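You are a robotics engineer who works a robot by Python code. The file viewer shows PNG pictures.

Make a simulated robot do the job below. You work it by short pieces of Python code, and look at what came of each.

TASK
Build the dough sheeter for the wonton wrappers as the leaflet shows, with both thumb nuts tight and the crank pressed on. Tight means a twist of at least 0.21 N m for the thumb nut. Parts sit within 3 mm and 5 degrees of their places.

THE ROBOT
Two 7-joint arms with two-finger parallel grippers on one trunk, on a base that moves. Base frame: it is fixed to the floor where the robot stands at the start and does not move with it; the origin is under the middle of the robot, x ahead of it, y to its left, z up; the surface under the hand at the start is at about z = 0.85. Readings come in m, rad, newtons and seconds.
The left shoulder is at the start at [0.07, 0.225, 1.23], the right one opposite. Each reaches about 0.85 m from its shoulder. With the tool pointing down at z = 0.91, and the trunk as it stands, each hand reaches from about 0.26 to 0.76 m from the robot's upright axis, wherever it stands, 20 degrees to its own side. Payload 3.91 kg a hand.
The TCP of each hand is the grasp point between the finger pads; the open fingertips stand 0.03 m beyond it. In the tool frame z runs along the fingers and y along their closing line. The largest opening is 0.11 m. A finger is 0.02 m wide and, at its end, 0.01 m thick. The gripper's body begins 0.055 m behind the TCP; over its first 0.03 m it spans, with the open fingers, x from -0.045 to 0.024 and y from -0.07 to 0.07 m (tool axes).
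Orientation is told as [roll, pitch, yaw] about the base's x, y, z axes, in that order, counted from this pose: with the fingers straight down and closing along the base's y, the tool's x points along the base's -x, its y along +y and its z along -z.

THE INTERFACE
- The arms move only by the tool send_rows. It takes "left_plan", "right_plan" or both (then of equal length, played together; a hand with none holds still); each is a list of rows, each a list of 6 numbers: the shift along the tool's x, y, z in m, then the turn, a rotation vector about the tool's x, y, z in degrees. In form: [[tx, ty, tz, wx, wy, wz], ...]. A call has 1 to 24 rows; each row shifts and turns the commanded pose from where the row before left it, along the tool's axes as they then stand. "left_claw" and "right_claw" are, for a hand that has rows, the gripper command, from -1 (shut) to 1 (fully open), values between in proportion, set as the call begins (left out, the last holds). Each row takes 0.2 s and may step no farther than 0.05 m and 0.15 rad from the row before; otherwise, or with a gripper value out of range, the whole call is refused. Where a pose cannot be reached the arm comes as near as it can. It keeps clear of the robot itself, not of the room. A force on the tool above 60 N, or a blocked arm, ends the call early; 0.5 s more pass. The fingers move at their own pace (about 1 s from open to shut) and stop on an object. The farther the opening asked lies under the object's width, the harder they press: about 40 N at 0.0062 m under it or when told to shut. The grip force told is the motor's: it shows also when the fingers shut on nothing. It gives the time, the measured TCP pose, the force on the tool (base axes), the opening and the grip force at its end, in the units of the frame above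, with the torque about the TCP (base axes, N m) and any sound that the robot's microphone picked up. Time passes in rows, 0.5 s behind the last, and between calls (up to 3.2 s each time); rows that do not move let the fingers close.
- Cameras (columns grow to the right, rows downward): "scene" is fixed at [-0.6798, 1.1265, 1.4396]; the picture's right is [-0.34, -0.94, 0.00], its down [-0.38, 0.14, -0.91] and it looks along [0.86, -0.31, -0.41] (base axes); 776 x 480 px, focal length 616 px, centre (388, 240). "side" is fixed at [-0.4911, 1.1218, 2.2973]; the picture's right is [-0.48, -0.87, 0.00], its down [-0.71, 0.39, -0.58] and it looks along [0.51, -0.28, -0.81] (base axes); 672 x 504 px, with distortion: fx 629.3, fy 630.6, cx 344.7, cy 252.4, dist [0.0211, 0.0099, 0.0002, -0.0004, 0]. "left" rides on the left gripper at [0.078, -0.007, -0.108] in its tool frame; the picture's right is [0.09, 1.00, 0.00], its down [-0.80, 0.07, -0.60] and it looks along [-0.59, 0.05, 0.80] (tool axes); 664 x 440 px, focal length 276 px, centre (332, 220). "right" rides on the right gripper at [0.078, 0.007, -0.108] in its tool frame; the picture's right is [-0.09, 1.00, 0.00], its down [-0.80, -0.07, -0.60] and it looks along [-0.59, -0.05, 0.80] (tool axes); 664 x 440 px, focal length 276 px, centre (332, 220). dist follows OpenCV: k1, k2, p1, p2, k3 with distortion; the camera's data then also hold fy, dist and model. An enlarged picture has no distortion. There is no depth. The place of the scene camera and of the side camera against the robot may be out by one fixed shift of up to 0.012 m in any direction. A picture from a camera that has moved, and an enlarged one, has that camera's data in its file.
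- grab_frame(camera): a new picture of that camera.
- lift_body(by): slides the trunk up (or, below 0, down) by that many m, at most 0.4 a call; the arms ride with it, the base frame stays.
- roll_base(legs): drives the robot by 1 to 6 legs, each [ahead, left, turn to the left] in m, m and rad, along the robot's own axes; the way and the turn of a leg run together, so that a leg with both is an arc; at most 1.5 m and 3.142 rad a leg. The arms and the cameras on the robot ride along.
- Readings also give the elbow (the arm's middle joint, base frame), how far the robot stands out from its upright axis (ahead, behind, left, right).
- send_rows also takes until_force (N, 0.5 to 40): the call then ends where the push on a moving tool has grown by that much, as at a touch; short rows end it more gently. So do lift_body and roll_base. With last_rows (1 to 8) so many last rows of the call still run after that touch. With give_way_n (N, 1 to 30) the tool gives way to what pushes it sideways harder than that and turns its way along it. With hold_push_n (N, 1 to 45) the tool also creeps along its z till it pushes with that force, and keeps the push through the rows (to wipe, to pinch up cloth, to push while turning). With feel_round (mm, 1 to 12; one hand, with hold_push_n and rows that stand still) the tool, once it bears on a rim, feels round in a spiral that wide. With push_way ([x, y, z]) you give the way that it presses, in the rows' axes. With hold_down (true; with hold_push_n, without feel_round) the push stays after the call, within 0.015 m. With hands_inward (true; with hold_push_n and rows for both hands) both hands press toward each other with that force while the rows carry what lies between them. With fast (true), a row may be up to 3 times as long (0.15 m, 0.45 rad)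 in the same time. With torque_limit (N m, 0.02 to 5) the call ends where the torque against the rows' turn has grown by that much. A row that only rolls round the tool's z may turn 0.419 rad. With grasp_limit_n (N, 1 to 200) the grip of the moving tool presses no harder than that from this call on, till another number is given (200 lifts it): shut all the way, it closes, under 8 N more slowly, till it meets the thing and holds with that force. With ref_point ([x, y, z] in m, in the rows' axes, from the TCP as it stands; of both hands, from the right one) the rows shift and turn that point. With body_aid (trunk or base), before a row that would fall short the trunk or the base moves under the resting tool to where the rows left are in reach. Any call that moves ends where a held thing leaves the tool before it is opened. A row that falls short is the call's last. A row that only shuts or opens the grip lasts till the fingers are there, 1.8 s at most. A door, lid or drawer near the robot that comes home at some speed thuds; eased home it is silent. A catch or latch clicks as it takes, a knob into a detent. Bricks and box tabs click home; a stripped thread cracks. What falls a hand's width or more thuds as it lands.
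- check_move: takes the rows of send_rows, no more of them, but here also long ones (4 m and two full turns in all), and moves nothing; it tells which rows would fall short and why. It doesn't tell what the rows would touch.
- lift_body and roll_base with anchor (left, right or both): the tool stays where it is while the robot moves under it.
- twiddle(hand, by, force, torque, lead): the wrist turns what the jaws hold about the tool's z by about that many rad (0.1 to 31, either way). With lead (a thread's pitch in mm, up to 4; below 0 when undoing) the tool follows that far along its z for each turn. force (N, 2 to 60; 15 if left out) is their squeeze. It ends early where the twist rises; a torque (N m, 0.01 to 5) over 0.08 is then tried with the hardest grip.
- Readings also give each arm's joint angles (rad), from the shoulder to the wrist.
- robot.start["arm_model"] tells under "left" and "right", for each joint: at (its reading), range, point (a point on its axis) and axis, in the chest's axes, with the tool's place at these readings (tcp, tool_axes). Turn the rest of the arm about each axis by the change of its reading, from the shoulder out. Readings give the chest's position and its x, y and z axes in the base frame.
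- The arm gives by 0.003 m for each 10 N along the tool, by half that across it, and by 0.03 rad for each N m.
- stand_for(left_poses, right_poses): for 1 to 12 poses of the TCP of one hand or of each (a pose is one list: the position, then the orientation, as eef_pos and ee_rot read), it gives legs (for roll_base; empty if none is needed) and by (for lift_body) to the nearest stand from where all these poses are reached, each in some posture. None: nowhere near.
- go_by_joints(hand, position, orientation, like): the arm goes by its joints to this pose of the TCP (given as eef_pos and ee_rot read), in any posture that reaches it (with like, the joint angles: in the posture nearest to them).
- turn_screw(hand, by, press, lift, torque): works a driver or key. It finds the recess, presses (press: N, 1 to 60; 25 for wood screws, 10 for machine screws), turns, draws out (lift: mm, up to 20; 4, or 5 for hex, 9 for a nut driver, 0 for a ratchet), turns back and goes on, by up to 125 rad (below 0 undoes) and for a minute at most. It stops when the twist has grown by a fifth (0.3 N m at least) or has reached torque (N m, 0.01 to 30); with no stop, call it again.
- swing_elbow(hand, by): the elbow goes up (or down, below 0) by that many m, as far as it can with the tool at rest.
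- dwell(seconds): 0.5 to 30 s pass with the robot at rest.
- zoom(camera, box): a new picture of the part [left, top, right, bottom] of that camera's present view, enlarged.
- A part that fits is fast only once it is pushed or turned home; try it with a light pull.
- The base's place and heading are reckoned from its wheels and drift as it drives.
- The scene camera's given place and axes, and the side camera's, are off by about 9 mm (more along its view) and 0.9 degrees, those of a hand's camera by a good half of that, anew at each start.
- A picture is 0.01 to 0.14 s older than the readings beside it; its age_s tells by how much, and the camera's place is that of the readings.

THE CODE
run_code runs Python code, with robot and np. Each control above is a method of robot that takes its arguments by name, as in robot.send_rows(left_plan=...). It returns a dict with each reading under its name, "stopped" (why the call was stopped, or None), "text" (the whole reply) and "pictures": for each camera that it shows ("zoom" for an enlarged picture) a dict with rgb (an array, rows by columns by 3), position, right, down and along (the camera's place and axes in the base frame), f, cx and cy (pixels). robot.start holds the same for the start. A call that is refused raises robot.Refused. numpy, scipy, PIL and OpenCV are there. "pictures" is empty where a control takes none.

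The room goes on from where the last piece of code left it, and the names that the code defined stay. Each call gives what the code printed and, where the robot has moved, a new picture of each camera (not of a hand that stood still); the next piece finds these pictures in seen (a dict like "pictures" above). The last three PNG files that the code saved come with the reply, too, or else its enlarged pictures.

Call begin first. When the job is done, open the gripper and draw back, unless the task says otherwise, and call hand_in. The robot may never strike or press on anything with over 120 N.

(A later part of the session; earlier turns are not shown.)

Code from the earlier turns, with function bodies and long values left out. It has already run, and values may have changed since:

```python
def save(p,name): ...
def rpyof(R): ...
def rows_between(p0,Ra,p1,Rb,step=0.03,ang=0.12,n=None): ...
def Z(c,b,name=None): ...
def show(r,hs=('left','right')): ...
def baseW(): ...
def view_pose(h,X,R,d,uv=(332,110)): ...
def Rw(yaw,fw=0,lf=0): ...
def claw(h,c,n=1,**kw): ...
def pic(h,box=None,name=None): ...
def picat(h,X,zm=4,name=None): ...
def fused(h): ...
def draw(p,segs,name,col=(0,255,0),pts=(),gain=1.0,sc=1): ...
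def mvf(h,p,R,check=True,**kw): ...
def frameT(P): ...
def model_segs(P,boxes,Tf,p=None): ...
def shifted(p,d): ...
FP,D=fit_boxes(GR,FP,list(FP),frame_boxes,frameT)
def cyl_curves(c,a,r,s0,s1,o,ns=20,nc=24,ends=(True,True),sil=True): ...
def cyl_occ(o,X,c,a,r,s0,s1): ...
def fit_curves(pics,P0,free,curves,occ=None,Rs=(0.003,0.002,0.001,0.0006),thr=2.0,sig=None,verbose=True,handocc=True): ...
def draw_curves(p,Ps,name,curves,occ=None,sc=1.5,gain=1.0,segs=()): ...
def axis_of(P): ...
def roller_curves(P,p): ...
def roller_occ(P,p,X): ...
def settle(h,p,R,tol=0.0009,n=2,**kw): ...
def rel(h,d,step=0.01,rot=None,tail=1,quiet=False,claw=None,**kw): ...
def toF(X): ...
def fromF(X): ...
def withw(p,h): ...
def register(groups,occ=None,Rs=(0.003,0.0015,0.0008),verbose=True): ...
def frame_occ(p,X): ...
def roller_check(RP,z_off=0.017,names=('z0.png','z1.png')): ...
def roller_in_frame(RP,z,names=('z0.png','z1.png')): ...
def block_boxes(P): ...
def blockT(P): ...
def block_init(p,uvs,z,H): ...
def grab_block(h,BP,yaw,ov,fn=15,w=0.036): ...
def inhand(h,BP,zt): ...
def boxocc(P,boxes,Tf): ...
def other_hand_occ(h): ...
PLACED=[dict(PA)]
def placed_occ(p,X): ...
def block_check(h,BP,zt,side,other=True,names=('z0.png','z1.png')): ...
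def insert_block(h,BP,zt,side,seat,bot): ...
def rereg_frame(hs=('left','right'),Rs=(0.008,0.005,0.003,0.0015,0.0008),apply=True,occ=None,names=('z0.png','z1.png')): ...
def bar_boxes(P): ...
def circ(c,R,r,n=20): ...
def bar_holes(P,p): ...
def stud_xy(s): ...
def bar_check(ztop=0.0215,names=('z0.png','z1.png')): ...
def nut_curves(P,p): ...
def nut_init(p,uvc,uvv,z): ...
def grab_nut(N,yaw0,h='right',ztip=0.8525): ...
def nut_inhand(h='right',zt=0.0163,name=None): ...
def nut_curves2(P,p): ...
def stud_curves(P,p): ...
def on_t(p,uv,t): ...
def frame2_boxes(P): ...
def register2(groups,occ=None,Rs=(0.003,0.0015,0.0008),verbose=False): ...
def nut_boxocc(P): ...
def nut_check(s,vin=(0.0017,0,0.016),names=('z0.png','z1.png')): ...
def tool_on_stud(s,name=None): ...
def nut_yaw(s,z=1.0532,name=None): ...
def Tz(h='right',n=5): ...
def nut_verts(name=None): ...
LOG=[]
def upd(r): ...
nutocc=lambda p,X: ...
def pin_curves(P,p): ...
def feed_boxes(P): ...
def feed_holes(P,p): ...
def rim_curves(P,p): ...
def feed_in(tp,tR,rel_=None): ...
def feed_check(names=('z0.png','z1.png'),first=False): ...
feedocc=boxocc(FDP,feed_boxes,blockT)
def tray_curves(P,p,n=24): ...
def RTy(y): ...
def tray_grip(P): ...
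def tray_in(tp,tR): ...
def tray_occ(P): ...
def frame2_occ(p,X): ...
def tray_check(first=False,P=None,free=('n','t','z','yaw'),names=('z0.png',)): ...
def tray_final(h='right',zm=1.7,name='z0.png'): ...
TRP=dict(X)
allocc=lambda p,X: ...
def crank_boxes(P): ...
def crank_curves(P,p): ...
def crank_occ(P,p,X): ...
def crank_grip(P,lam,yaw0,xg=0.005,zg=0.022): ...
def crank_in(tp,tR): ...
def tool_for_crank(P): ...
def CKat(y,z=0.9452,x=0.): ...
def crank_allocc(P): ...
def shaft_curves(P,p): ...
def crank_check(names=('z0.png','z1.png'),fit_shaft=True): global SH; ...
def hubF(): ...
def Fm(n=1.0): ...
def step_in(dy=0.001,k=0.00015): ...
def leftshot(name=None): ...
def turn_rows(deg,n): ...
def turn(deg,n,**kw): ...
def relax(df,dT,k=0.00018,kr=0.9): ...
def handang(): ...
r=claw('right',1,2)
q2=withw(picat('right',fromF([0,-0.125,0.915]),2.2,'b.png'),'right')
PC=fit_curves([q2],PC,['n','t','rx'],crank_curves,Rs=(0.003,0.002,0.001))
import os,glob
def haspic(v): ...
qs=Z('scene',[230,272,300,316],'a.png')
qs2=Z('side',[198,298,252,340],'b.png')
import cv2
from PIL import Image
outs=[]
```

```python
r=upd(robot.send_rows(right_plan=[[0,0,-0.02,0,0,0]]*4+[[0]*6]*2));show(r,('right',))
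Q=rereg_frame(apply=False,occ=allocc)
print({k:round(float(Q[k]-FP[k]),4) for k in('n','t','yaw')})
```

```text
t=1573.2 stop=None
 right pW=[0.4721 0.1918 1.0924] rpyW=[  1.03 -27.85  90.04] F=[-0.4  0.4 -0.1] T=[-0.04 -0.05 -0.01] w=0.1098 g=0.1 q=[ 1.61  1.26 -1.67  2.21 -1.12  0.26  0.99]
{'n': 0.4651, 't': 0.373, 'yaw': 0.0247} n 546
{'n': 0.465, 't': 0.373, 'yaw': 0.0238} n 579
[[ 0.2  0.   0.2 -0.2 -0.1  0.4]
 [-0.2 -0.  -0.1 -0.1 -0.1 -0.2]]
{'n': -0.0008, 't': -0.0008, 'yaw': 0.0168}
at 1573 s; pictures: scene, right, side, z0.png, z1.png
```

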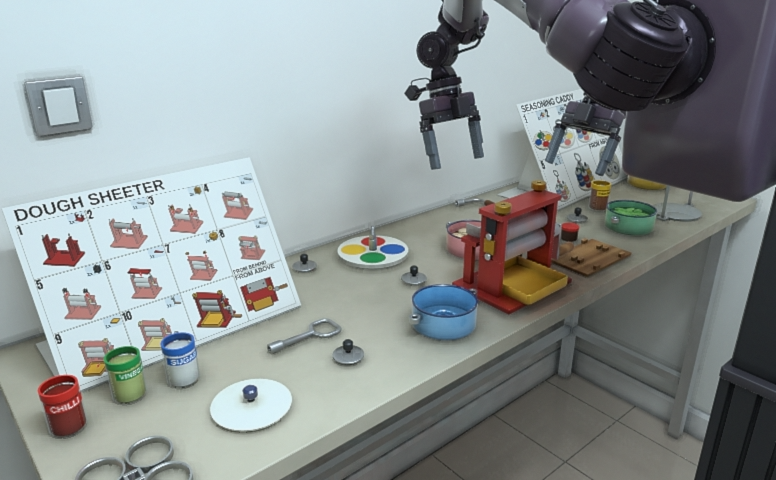

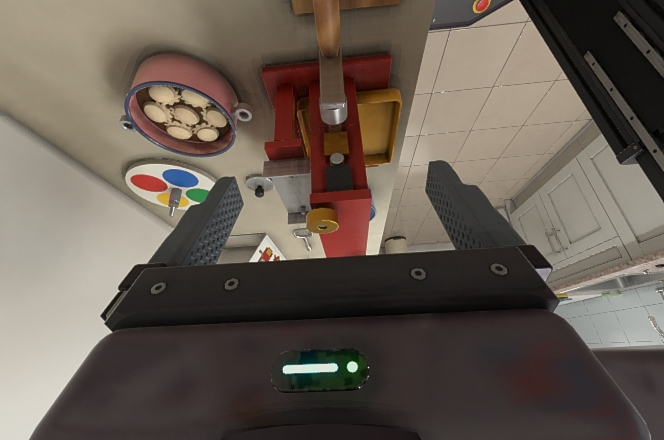

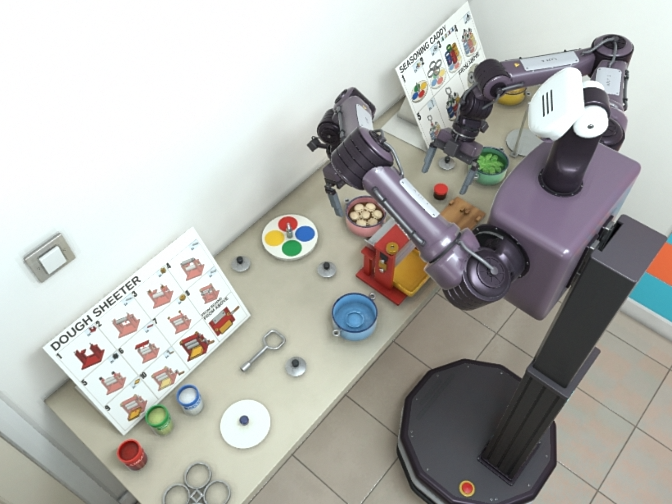

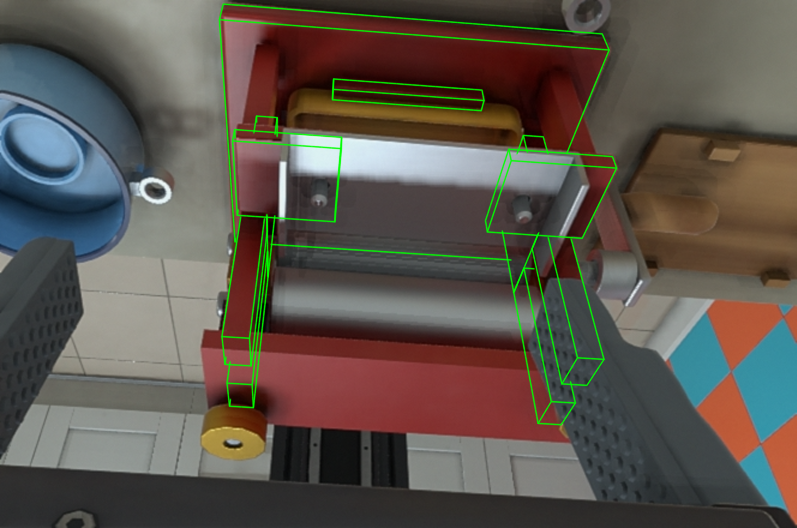

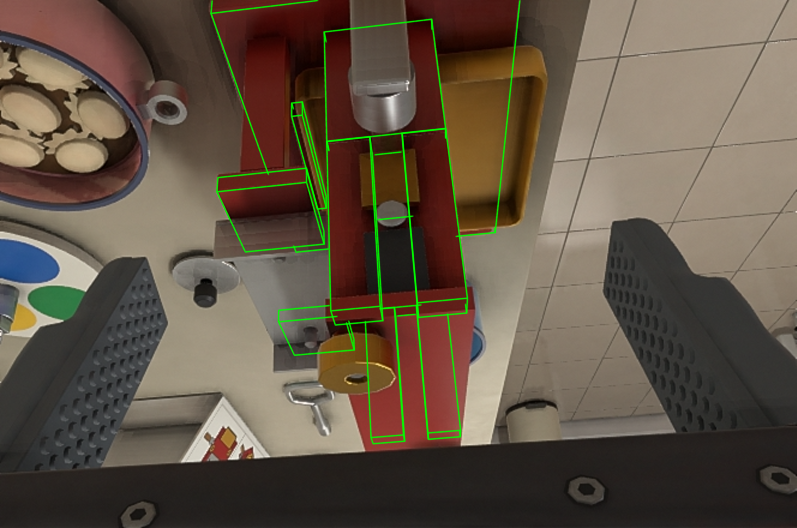

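```python
FP0=dict(FP);FP.update({k:Q[k] for k in('n','t','yaw')})
for nm in ['qt1','qt2','qt3','qt4','qt5']:
    q=globals()[nm];print(nm,q['tp'].round(3),np.degrees(rpyof(q['tR'])).round(1))
print(baseW(),TRP)
for R in [Rw(0,0,0),Rw(180,0,0),Rw(180,18,0),Rw(90,0,0),Rw(150,10,0)]:
    p=view_pose('right',[0.43,0.374,0.90],R,0.3,(332,115));p0,Ra=fused('right')
    t=robot.check_move(right_plan=rows_between(p0,Ra,p,R,0.05,0.15)[:24])['text'];print(p.round(3),np.degrees(rpyof(R)).round(),t[:150])
```

```text
qt1 [0.718 0.234 1.06 ] [ 0.1  0.2 89.9]
qt2 [0.757 0.235 0.99 ] [  0.2 -20.   -0.2]
qt3 [0.699 0.242 0.989] [  0.  -34.7  -0.2]
qt4 [0.79  0.244 1.001] [-0.1 -0.2 89.9]
qt5 [0.785 0.246 0.999] [-0.3  0.2 10. ]
[0.0925 0.3645 0.0054] {'n': np.float64(0.44632800636222836), 't': np.float64(0.3734600822228073), 'z': 0.8872, 'yaw': np.float64(0.013110643251444854), 'a': 0.0652, 'b': 0.064, 'tw': 0.0033, 'H': 0.0215, 'rx': 0.0, 'ry': 0.0}
[0.426 0.375 1.081] [0. 0. 0.] right hand would fall short: row 10, 11 (row 10: joint 5, 7 at its end (1 is at the shoulder); short by 0.016 m and 0.14 rad; another posture of the a
[0.434 0.373 1.081] [  0.   0. 180.] every row is in reach
[0.377 0.373 1.074] [  0.  18. 180.] every row is in reach
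[0.429 0.37  1.081] [ 0.  0. 90.] every row is in reach
[0.401 0.371 1.079] [ -5.   9. 150.] every row is in reach
at 1573 s; pictures: scene, side
```

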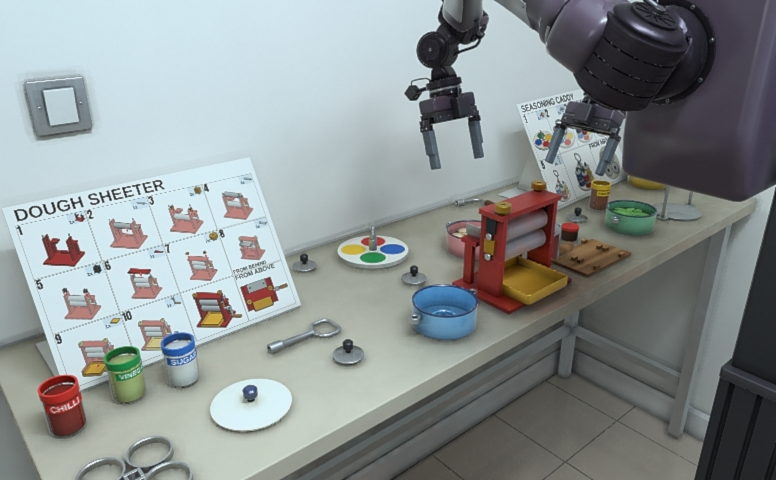

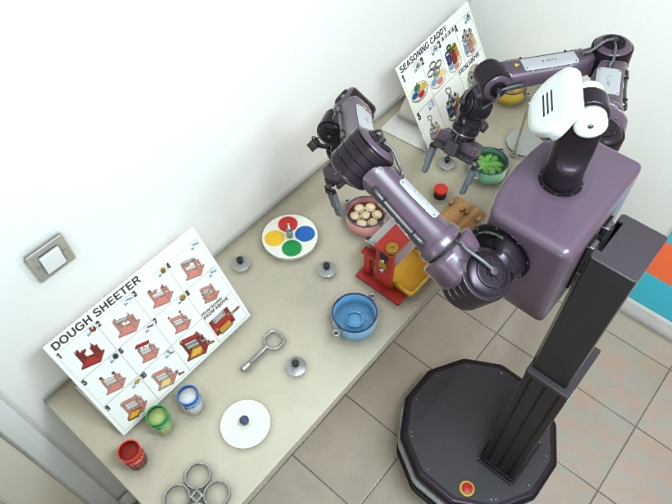

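```python
X=tray_final('right',2.0,'z0.png')
best=None
for yaw in (10,20,30,40):
  for fw in (0,10):
    R=Rw(yaw,fw,0);p=np.array([0.385,0.37,1.125]);p0,Ra=fused('right')
    t=robot.check_move(right_plan=rows_between(p0,Ra,p,R,0.05,0.15)[:24])['text'];print(yaw,fw,t[:100])
```

```text
Traceback (most recent call last):
  File "code236", line 1, in <module>
    X=tray_final('right',2.0,'z0.png')
  File "code202", line 13, in tray_final
    X=fit_curves(g,dict(TRP,z=0.8872,rx=0.,ry=0.),['n','t','yaw'],tray_curves,occ=oc2,Rs=(0.003,0.0015,0.0008),thr=1.0)
  File "code92", line 37, in fit_curves
    if verbose: print({k:round(float(P[k]),4) for k in free},'n',sum(len(m[1]) for m in M),'med err mm',round(float(np.median(np.abs(f(s.x,True))))*1000,2))
                                                                                                                                     ~^^^^^^^^^^
  File "code92", line 35, in f
    return np.concatenate(res+([] if raw else [[(x[i]-P0[k])/(sig or {}).get(k,0.05) for i,k in enumerate(free)]]))
           ~~~~~~~~~~~~~~^^^^^^^^^^^^^^^^^^^^^^^^^^^^^^^^^^^^^^^^^^^^^^^^^^^^^^^^^^^^^^^^^^^^^^^^^^^^^^^^^^^^^^^^^^
ValueError: need at least one array to concatenate
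at 1573 s; pictures: 2523_zoom.png
```

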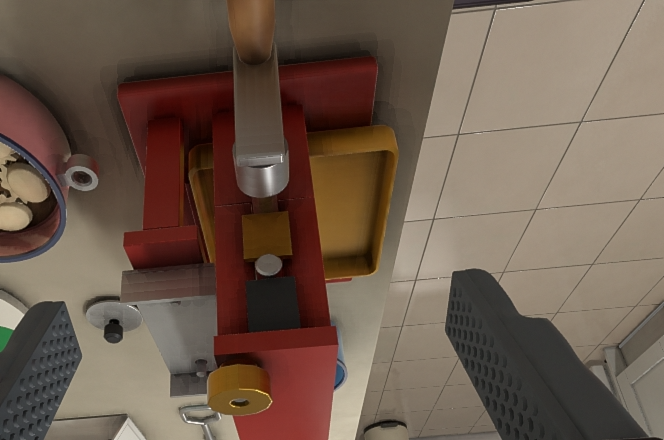

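```python
def tray_final2(h='right',zm=1.7,name='z0.png',at=[0.43,0.374,0.89]):
    g=[withw(picat(h,at,zm),h)]
    g=register2([g],occ=allocc)[0]
    oc2=lambda Q,p,X:frame2_occ(p,X)|placed_occ(p,X)|nutocc(p,X)|feedocc(p,X)
    X=fit_curves(g,dict(TRP,z=0.8872,rx=0.,ry=0.,yaw=FP['yaw']),['n','t','yaw'],tray_curves,occ=oc2,Rs=(0.003,0.0015,0.0008),thr=1.0)
    c=toF([X['n'],X['t'],X['z']]);print('back wall x %.4f y %.4f dyaw %.2f'%(c[0]+X['a'],c[1],np.degrees(X['yaw']-FP['yaw'])))
    draw_curves(g[0],[X],name,tray_curves,occ=oc2,segs=model_segs(FP,frame2_boxes,frameT,g[0]),sc=1.5);return X
X=tray_final2('right',2.0,'z0.png')
for yaw in (10,20,30,40):
  for fw in (0,10):
    R=Rw(yaw,fw,0);p=np.array([0.385,0.37,1.125]);p0,Ra=fused('right')
    t=robot.check_move(right_plan=rows_between(p0,Ra,p,R,0.05,0.15)[:24])['text'];print(yaw,fw,t[:100])
```

```text
{'n': 0.4469, 't': 0.3741, 'yaw': 0.0134} n 35 med err mm 0.04
back wall x 0.0472 y 0.0016 dyaw -0.60
10 0 right hand would fall short: row 9, 10 (row 9: joint 5, 7 at its end (1 is at the shoulder); short b
10 10 right hand would fall short: row 8, 9, 10 (row 8: joint 5, 7 at its end (1 is at the shoulder); shor
20 0 right hand would fall short: row 9 (row 9: joint 5, 7 at its end (1 is at the shoulder); short by 0.
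20 10 right hand would fall short: row 8, 9 (row 8: joint 5, 7 at its end (1 is at the shoulder); short by
30 0 every row is in reach
30 10 right hand would fall short: row 8 (row 8: joint 5, 7 at its end (1 is at the shoulder); short by 0.
40 0 every row is in reach
40 10 every row is in reach
at 1573 s; pictures: scene, side, z0.png
```

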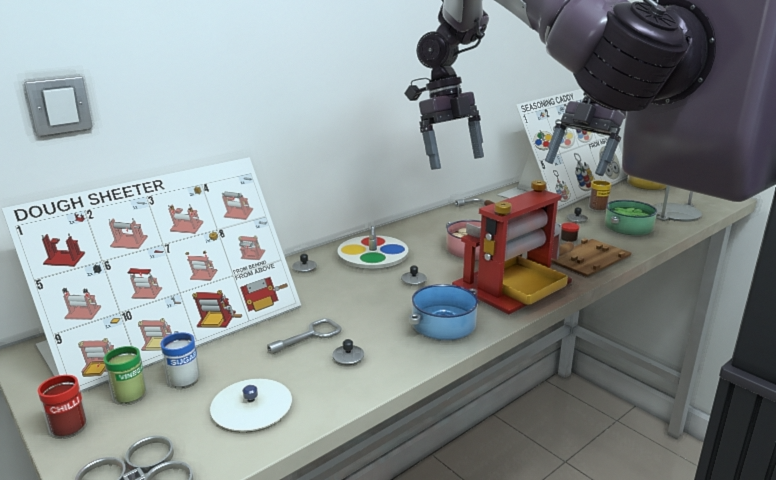

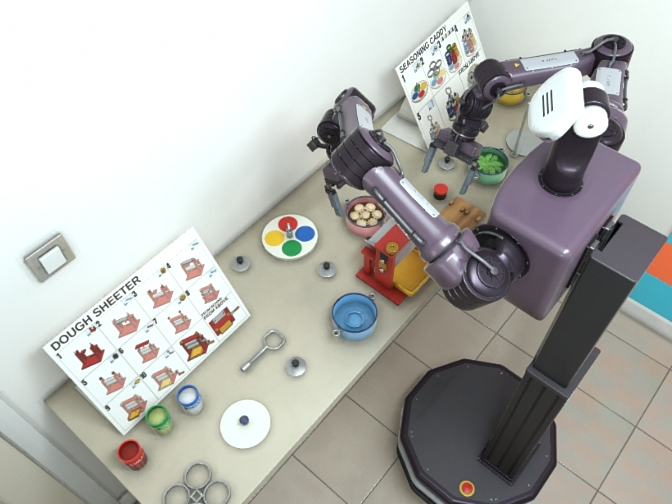

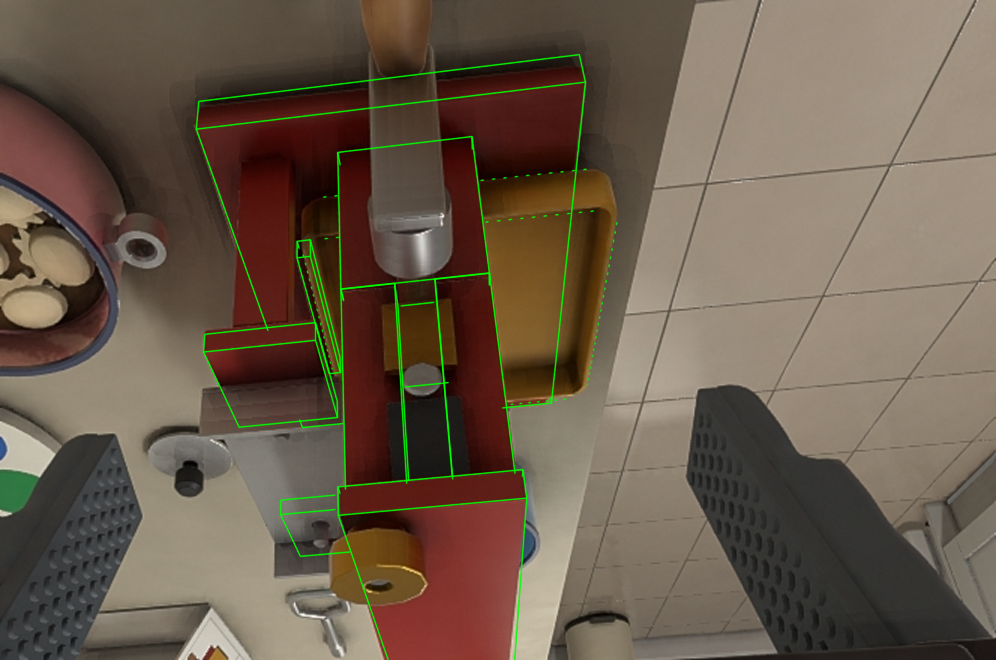

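```python
mvf('right',[0.46,0.21,1.135],None,quiet=True)
mvf('right',[0.385,0.35,1.125],Rw(32,0,0),tail=2)
X=tray_final2('right',2.0,'z0.png',at=[0.44,0.374,0.92])
picat('right',[0.46,0.374,0.96],2.4,'a.png');picat('left',[0.49,0.374,0.97],2.2,'b.png')
```

```text
t=1577.7 stop=None
 right pW=[0.3866 0.3493 1.1237] rpyW=[-0.23 -0.29 32.11] F=[0.5 0.6 0.1] T=[-0.02 -0.01  0.02] w=0.1098 g=0.1 q=[ 1.97  0.28 -1.74  2.26 -1.29  0.25  2.99]
  fused [0.387  0.3494 1.1244] err mm [ 2.  -0.6 -0.6] deg [-0.09 -0.43  0.19]
{'n': 0.4454, 't': 0.3732, 'yaw': 0.019} n 70 med err mm 0.05
back wall x 0.0456 y 0.0007 dyaw -0.28
at 1578 s; pictures: scene, right, side, z0.png, a.png, b.png
```

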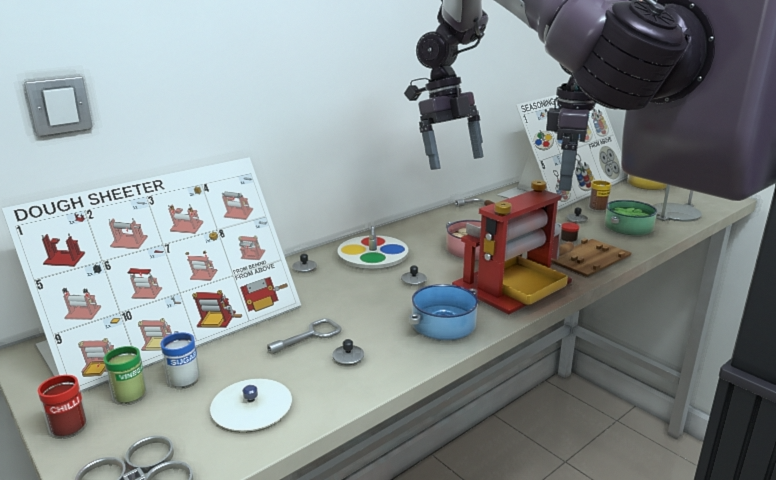

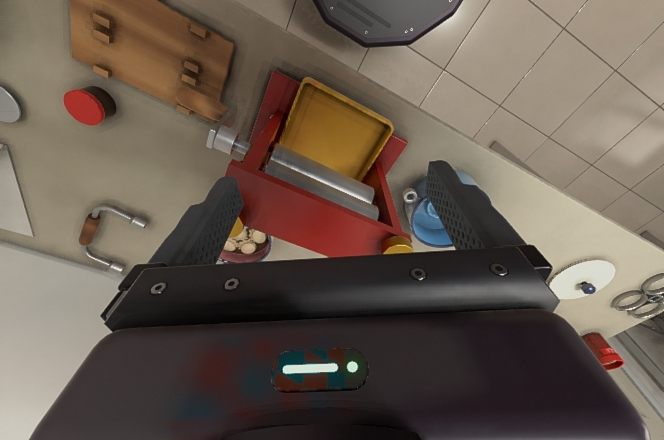

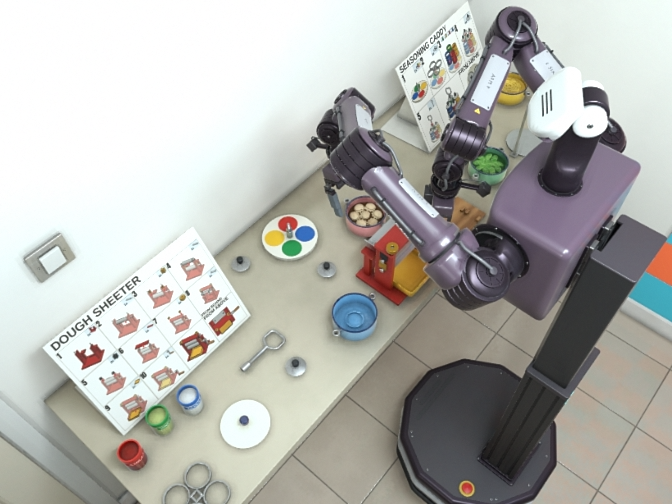

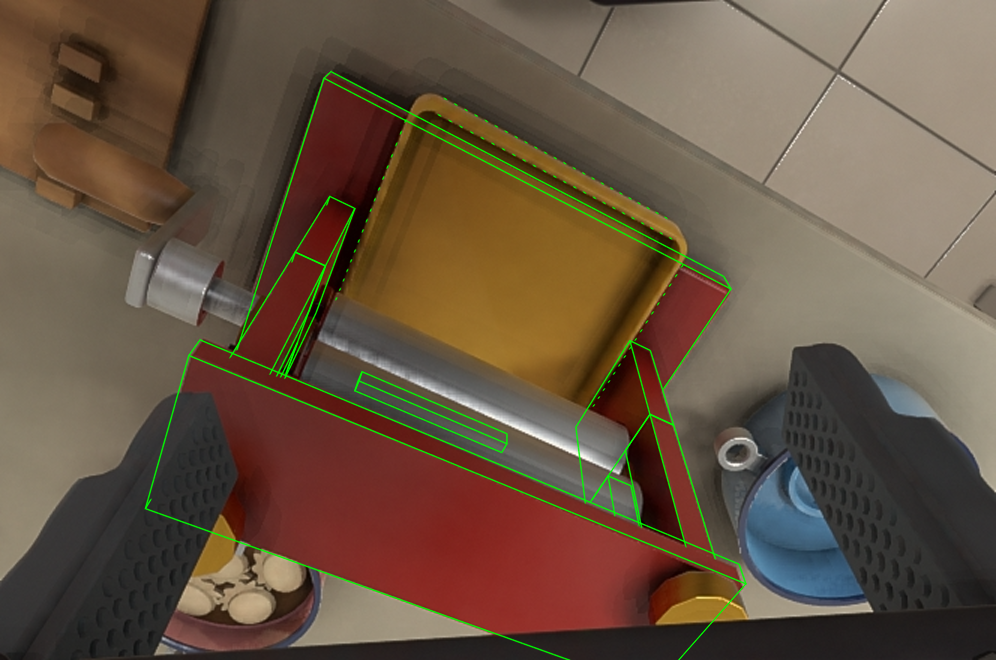

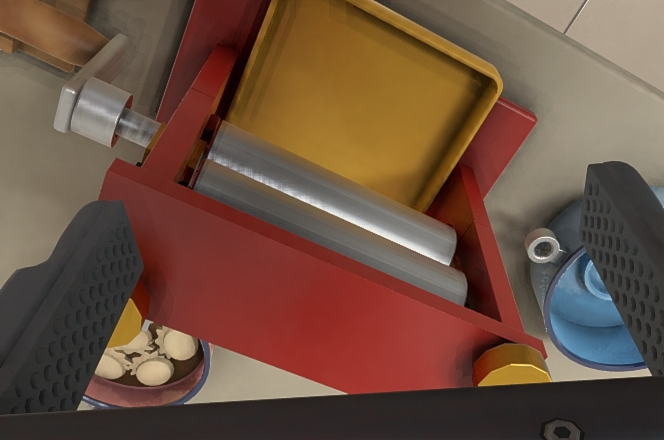

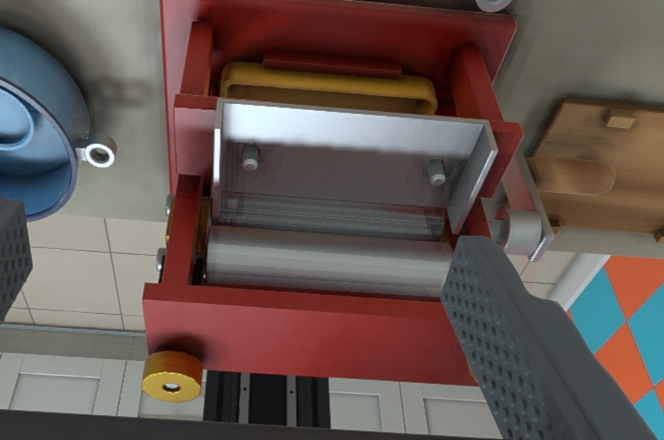

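```python
gl=[withw(picat('left',[0.49,0.374,0.96],2.2),'left'),withw(picat('left',fromF([0,0.075,0.962]),6),'left')]
gl=register2([gl],occ=allocc)[0]
gr=[withw(picat('right',[0.45,0.374,0.94],2.2),'right'),withw(picat('right',fromF([0,0.06,0.962]),6),'right'),withw(picat('right',fromF([0,-0.08,0.955]),5),'right')]
gr=register2([gr],occ=allocc)[0]
save(gl[1],'a.png');save(gr[1],'b.png');save(gr[2],'c.png')
```

```text
at 1578 s; pictures: a.png, b.png, c.png
```

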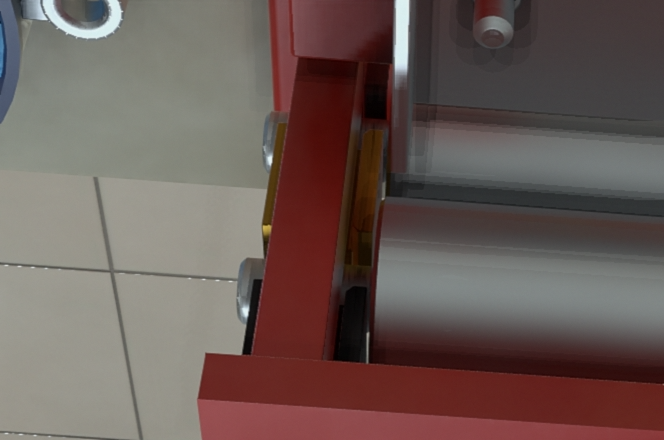

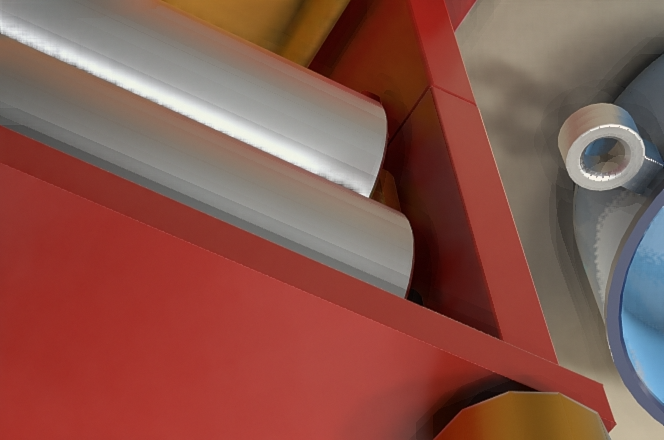

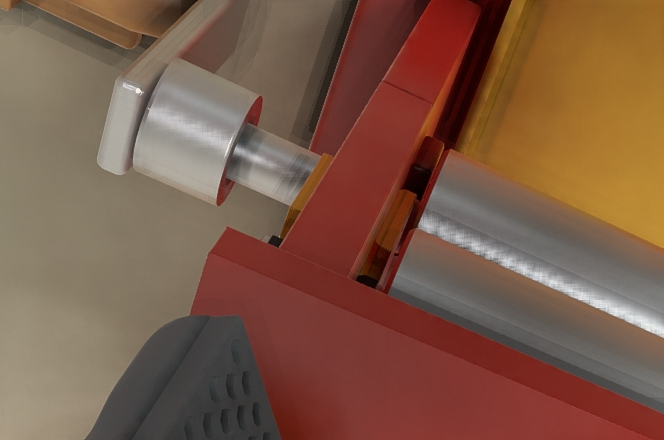

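```python
RL=[P for P in PLACED if 'rs' in P]
for P in RL: print({k:round(float(v),4) for k,v in P.items()})
axF=fromF([0,1,0])-fromF([0,0,0])
def endfit(p,y,z,r,sg,name=None):
    def cur(P,p):
        c=fromF([0,P['y'],z])
        return cyl_curves(c,axF*sg,r,-0.02,0,p['position'],nc=60,ends=(False,True),sil=False)
    oc=lambda Q,p,X:frame2_occ(p,X)|nutocc(p,X)|feedocc(p,X)
    P=fit_curves([p],dict(y=y),['y'],cur,occ=oc,Rs=(0.002,0.001,0.0005))
    X,T,V=cur(P,p);V=V&~oc(P,p,X)
    return P['y'],[(x-0.0004*u,x+0.0004*u) for x,u,v in zip(X,T,V) if v]
```

```text
{'n': 0.4653, 't': 0.374, 'z': 0.9456, 'yaw': 0.0076, 'el': 0.008, 'r': 0.0202, 'hl': 0.0638, 'rs': 0.0066, 'e0': 0.1211, 'e1': 0.0899}
{'n': 0.466, 't': 0.3738, 'z': 0.9868, 'yaw': 0.0063, 'el': 0.0, 'r': 0.0201, 'hl': 0.0636, 'rs': 0.0065, 'e0': 0.0888, 'e1': 0.0897}
at 1578 s; pictures: none, as the robot has not moved
```

```python
res={}
for nm,p,items in (('a.png',gl[1],[('up L',0.0636,0.9868,0.0201,1),('lowshaft L',0.0899,0.9452,0.0060,1),('upshaft L',0.0895,0.9868,0.0060,1)]),
                   ('b.png',gr[1],[('up L',0.0636,0.9868,0.0201,1),('low L',0.0638,0.9452,0.0202,1)]),
                   ('c.png',gr[2],[('up R',-0.0636,0.9868,0.0201,-1),('low R',-0.0638,0.9452,0.0202,-1),('hub face',-0.1035,0.9452,0.013,1)])):
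    S=[]
    for lab,y,z,r_,sg in items:
        try:
            yy,s=endfit(p,y,z,r_,sg);S+=s;print('   ',nm,lab,round(yy,4),'nominal',y)
        except Exception as e: print(lab,'fail',e)
    draw(p,S,nm,sc=1.3)
```

```text
{'y': 0.0631} n 15 med err mm 0.01
    a.png up L 0.0631 nominal 0.0636
{'y': 0.0903} n 17 med err mm 0.05
    a.png lowshaft L 0.0903 nominal 0.0899
{'y': 0.0883} n 13 med err mm 0.05
    a.png upshaft L 0.0883 nominal 0.0895
{'y': 0.0631} n 4 med err mm 0.12
    b.png up L 0.0631 nominal 0.0636
{'y': 0.063} n 6 med err mm 0.2
    b.png low L 0.063 nominal 0.0638
{'y': -0.0628} n 9 med err mm 0.03
    c.png up R -0.0628 nominal -0.0636
{'y': -0.063} n 10 med err mm 0.05
    c.png low R -0.063 nominal -0.0638
{'y': -0.1042} n 24 med err mm 0.04
    c.png hub face -0.1042 nominal -0.1035
at 1578 s; pictures: a.png, b.png, c.png
```

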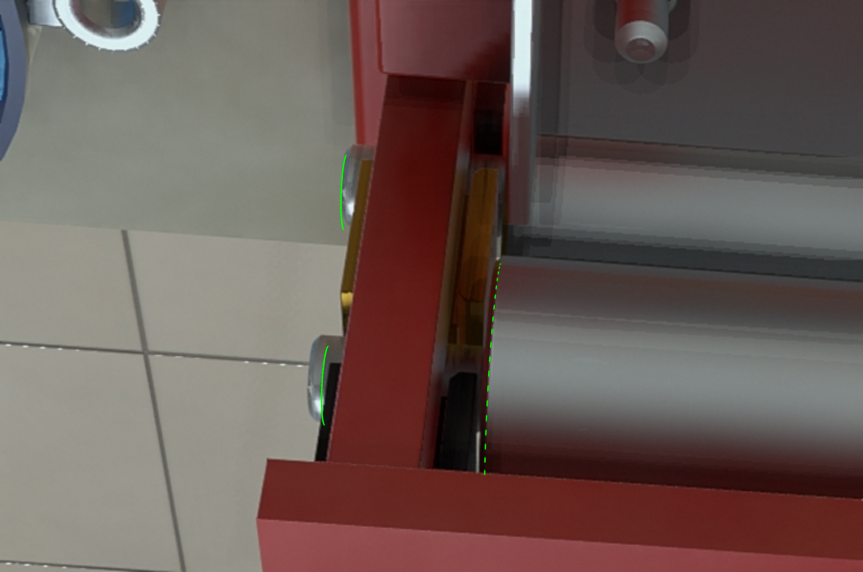

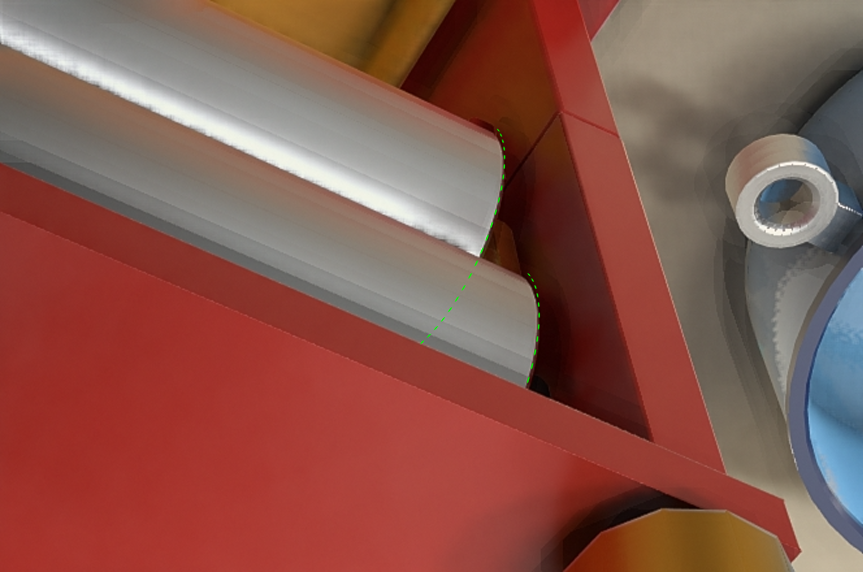

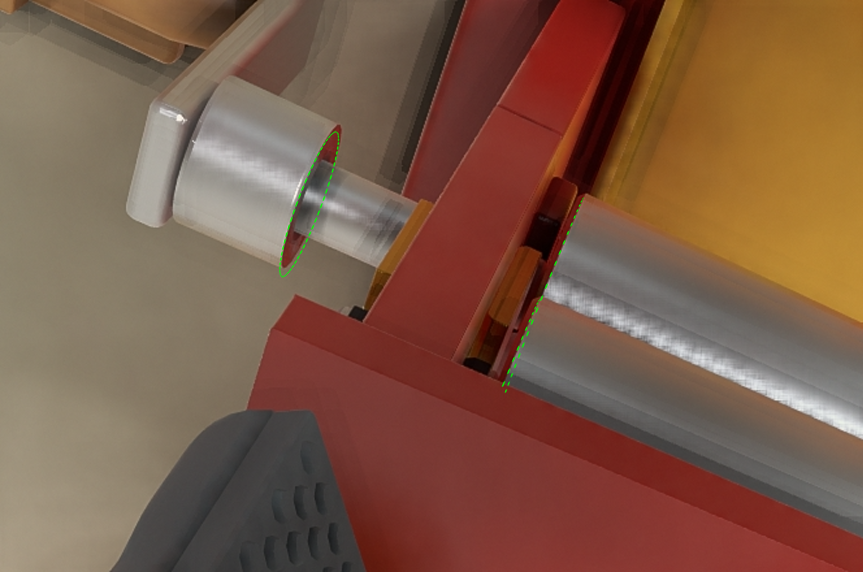

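```python
r=rel('right',[0.0,-0.08,0.06],step=0.02,quiet=True)
r=rel('left',[-0.03,0.08,0.07],step=0.02,quiet=True)
r=upd(robot.roll_base(legs=[[-0.25,0,0]]));show(r)
r=upd(robot.dwell(seconds=2))
s0=robot.start['pictures'];
s1=robot.grab_frame(camera='side')['pictures']['side'];c1_=robot.grab_frame(camera='scene')['pictures']['scene']
Image.fromarray(np.hstack([s0['side']['rgb'],s1['rgb']]).astype(np.uint8)).save('a.png')
Image.fromarray(np.vstack([s0['scene']['rgb'],c1_['rgb']]).astype(np.uint8)).save('b.png')
Z('scene',[440,170,620,320],'c.png')
print(LOG[-10:])
```

```text
t=1584.3 stop=None
 left pW=[0.323  0.5013 1.1911] rpyW=[  -0.11  -17.88 -179.65] F=[ 0.5  0.4 -0.1] T=[ 0.01 -0.   -0.02] w=0.1095 g=0.1 q=[ 2.28  0.26 -2.35  1.52 -1.26  0.98 -0.56]
 right pW=[0.1395 0.2697 1.1826] rpyW=[ 0.11 -0.29 32.4 ] F=[ 0.4 -0.7  0.5] T=[-0.01 -0.   -0.03] w=0.1098 g=0.1 q=[ 2.26  0.62 -1.78  2.44 -1.26  0.5   2.86]
[(1445.6, 'heard: snap')]
at 1586 s; pictures: scene, right, left, side, a.png, b.png, c.png
```

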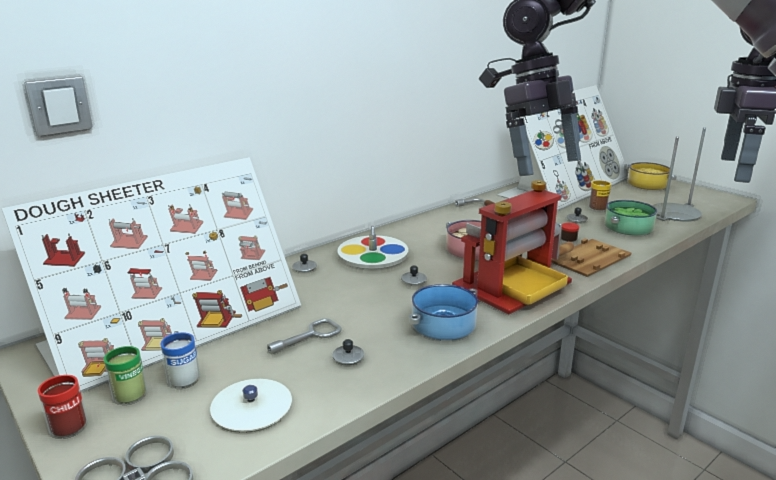

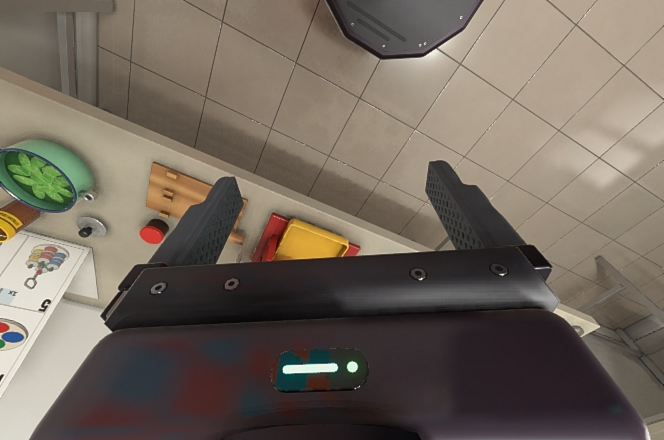

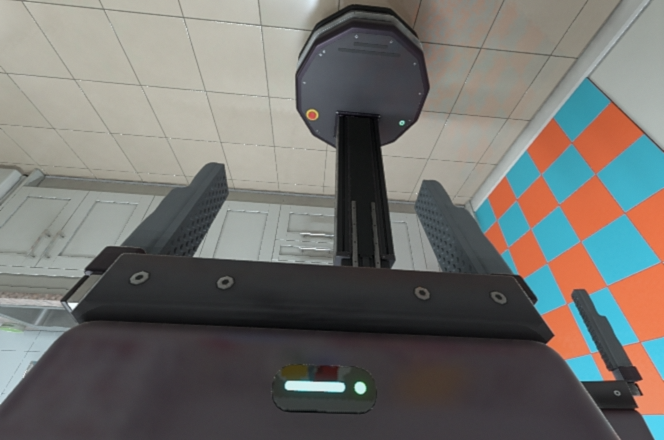

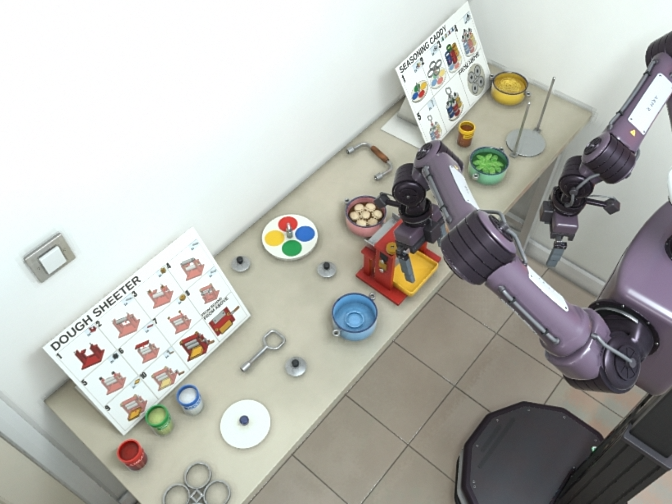

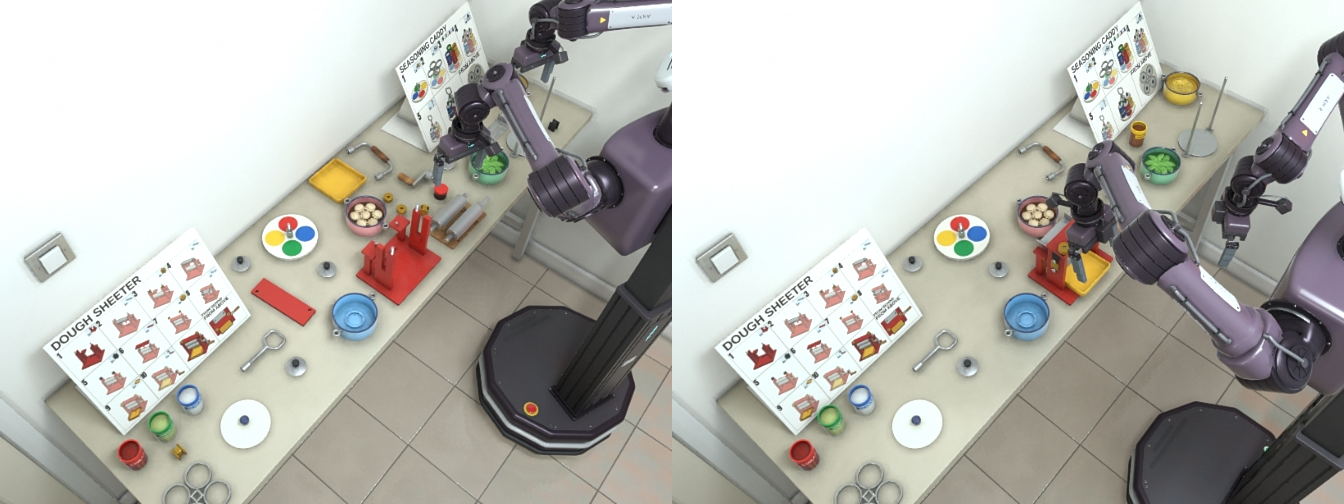

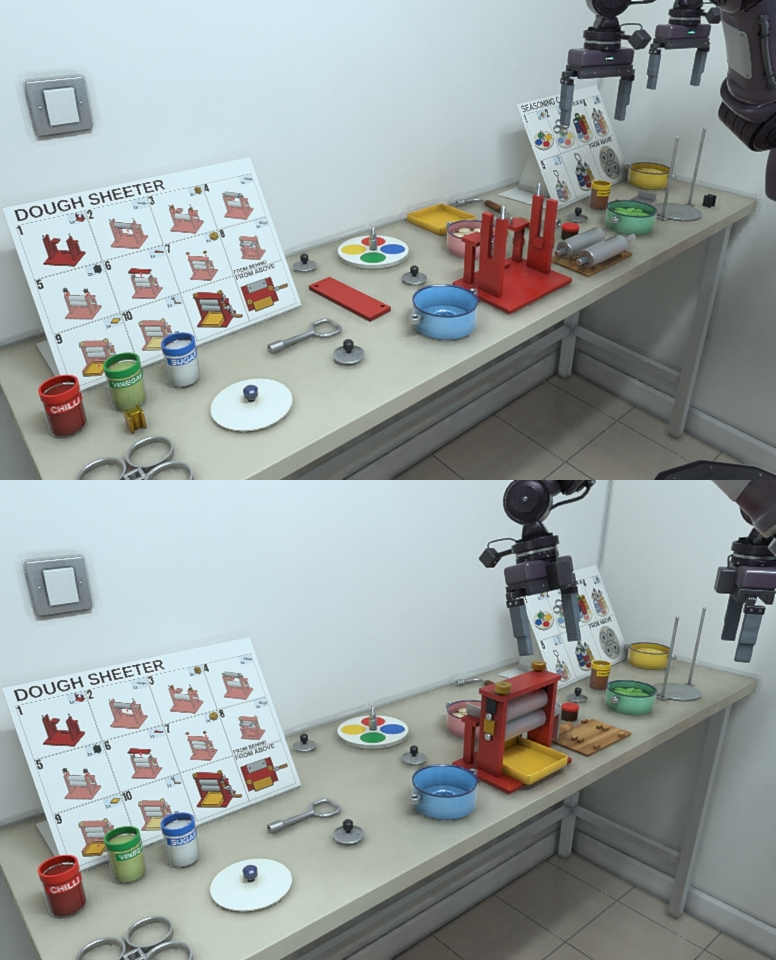

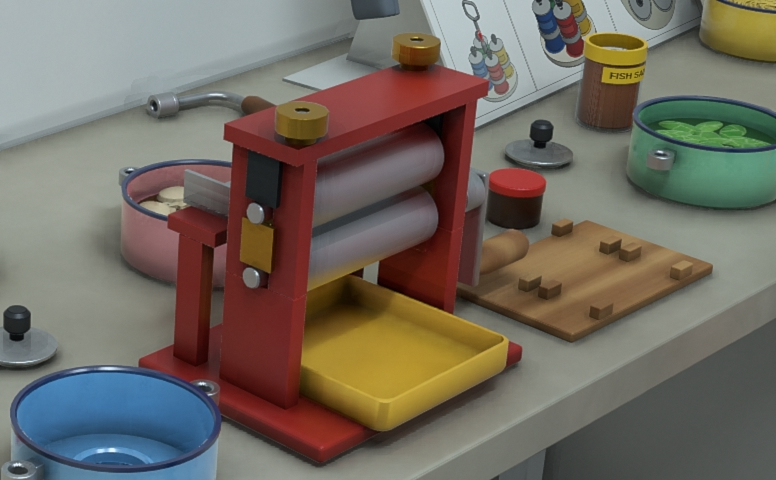

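```python
a=s0['scene']['rgb'][335:435,85:185].astype(np.uint8);b=c1_['rgb'][335:435,85:185].astype(np.uint8)
Image.fromarray(np.hstack([cv2.resize(a,None,fx=6,fy=6,interpolation=cv2.INTER_CUBIC),cv2.resize(b,None,fx=6,fy=6,interpolation=cv2.INTER_CUBIC)])).save('a.png')
a=s0['side']['rgb'][395:455,130:190].astype(np.uint8);b=s1['rgb'][395:455,130:190].astype(np.uint8)
Image.fromarray(np.hstack([cv2.resize(a,None,fx=10,fy=10,interpolation=cv2.INTER_CUBIC),cv2.resize(b,None,fx=10,fy=10,interpolation=cv2.INTER_CUBIC)])).save('b.png')
qv=Z('scene',[62,340,192,420],'c.png')
```

```text
at 1586 s; pictures: a.png, b.png, c.png
```

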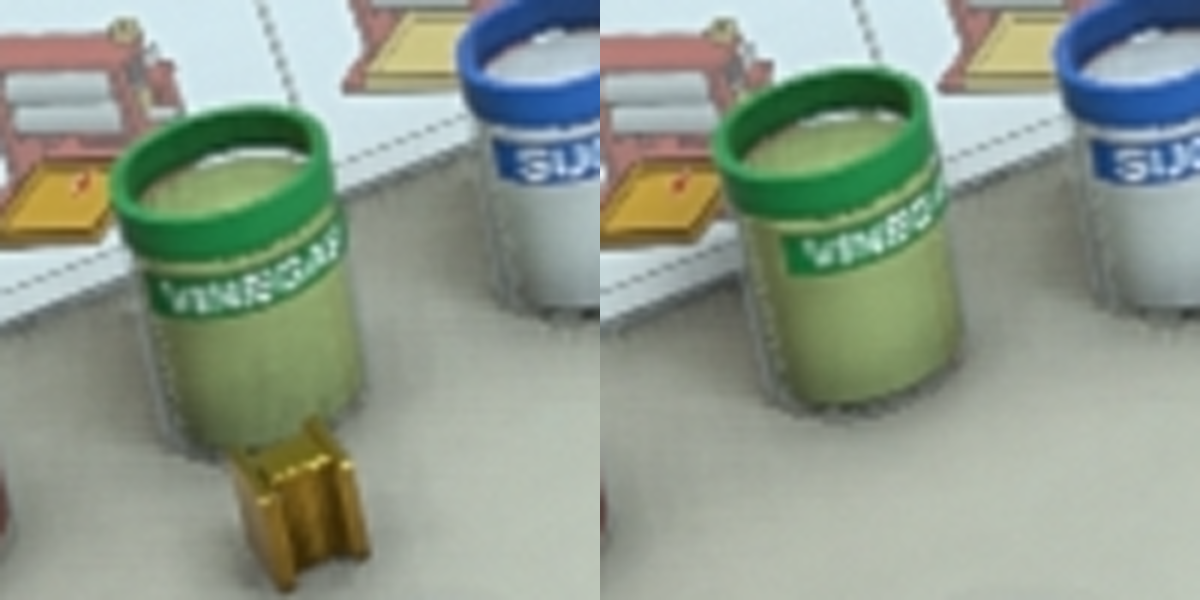

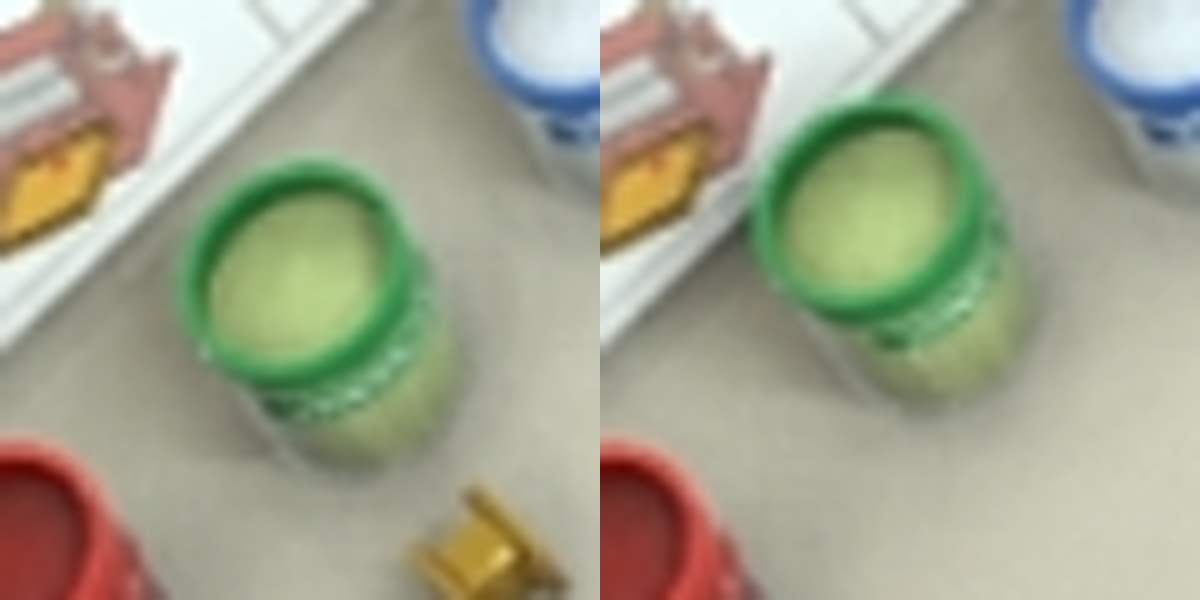

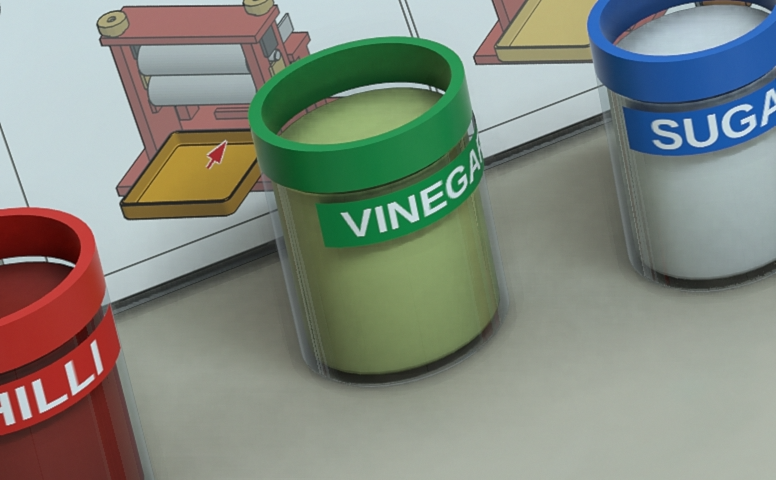

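```python
names=['sc', 'sd', 'cr', 'cl', 'G1', 'G2', 'G3', 'c1', 'C1', 'C1b', 'c2', 'C2', 'C2b', 'scw', 'c3', 'D1', 'D2', 'Dz', 'E1', 'E2', 'Ez', 'F1', 'F2', 'F3', 'F4', 'K1', 'g1', 'g2', 'H1', 'H2', 'Q1', 'Q2', 'M0', 'M1', 'M2', 'R1f', 'R2', 'R2f', 'HB', 'H3', 'A3', 'q3', 'qc1', 'qc2', 'qb1', 'qb2', 'qb3', 'qb3b', 'qb4']
tiles=[]
for n in names:
    im=cv2.resize(np.array(globals()[n]['rgb']).astype(np.uint8),(200,133),interpolation=cv2.INTER_AREA).copy();cv2.putText(im,n,(3,14),0,0.5,(255,0,255),2);tiles.append(im)
while len(tiles)%7: tiles.append(np.zeros_like(tiles[0]))
Image.fromarray(np.vstack([np.hstack(tiles[i:i+7]) for i in range(0,len(tiles),7)])).save('a.png')
```

```text
at 1586 s; pictures: a.png
```

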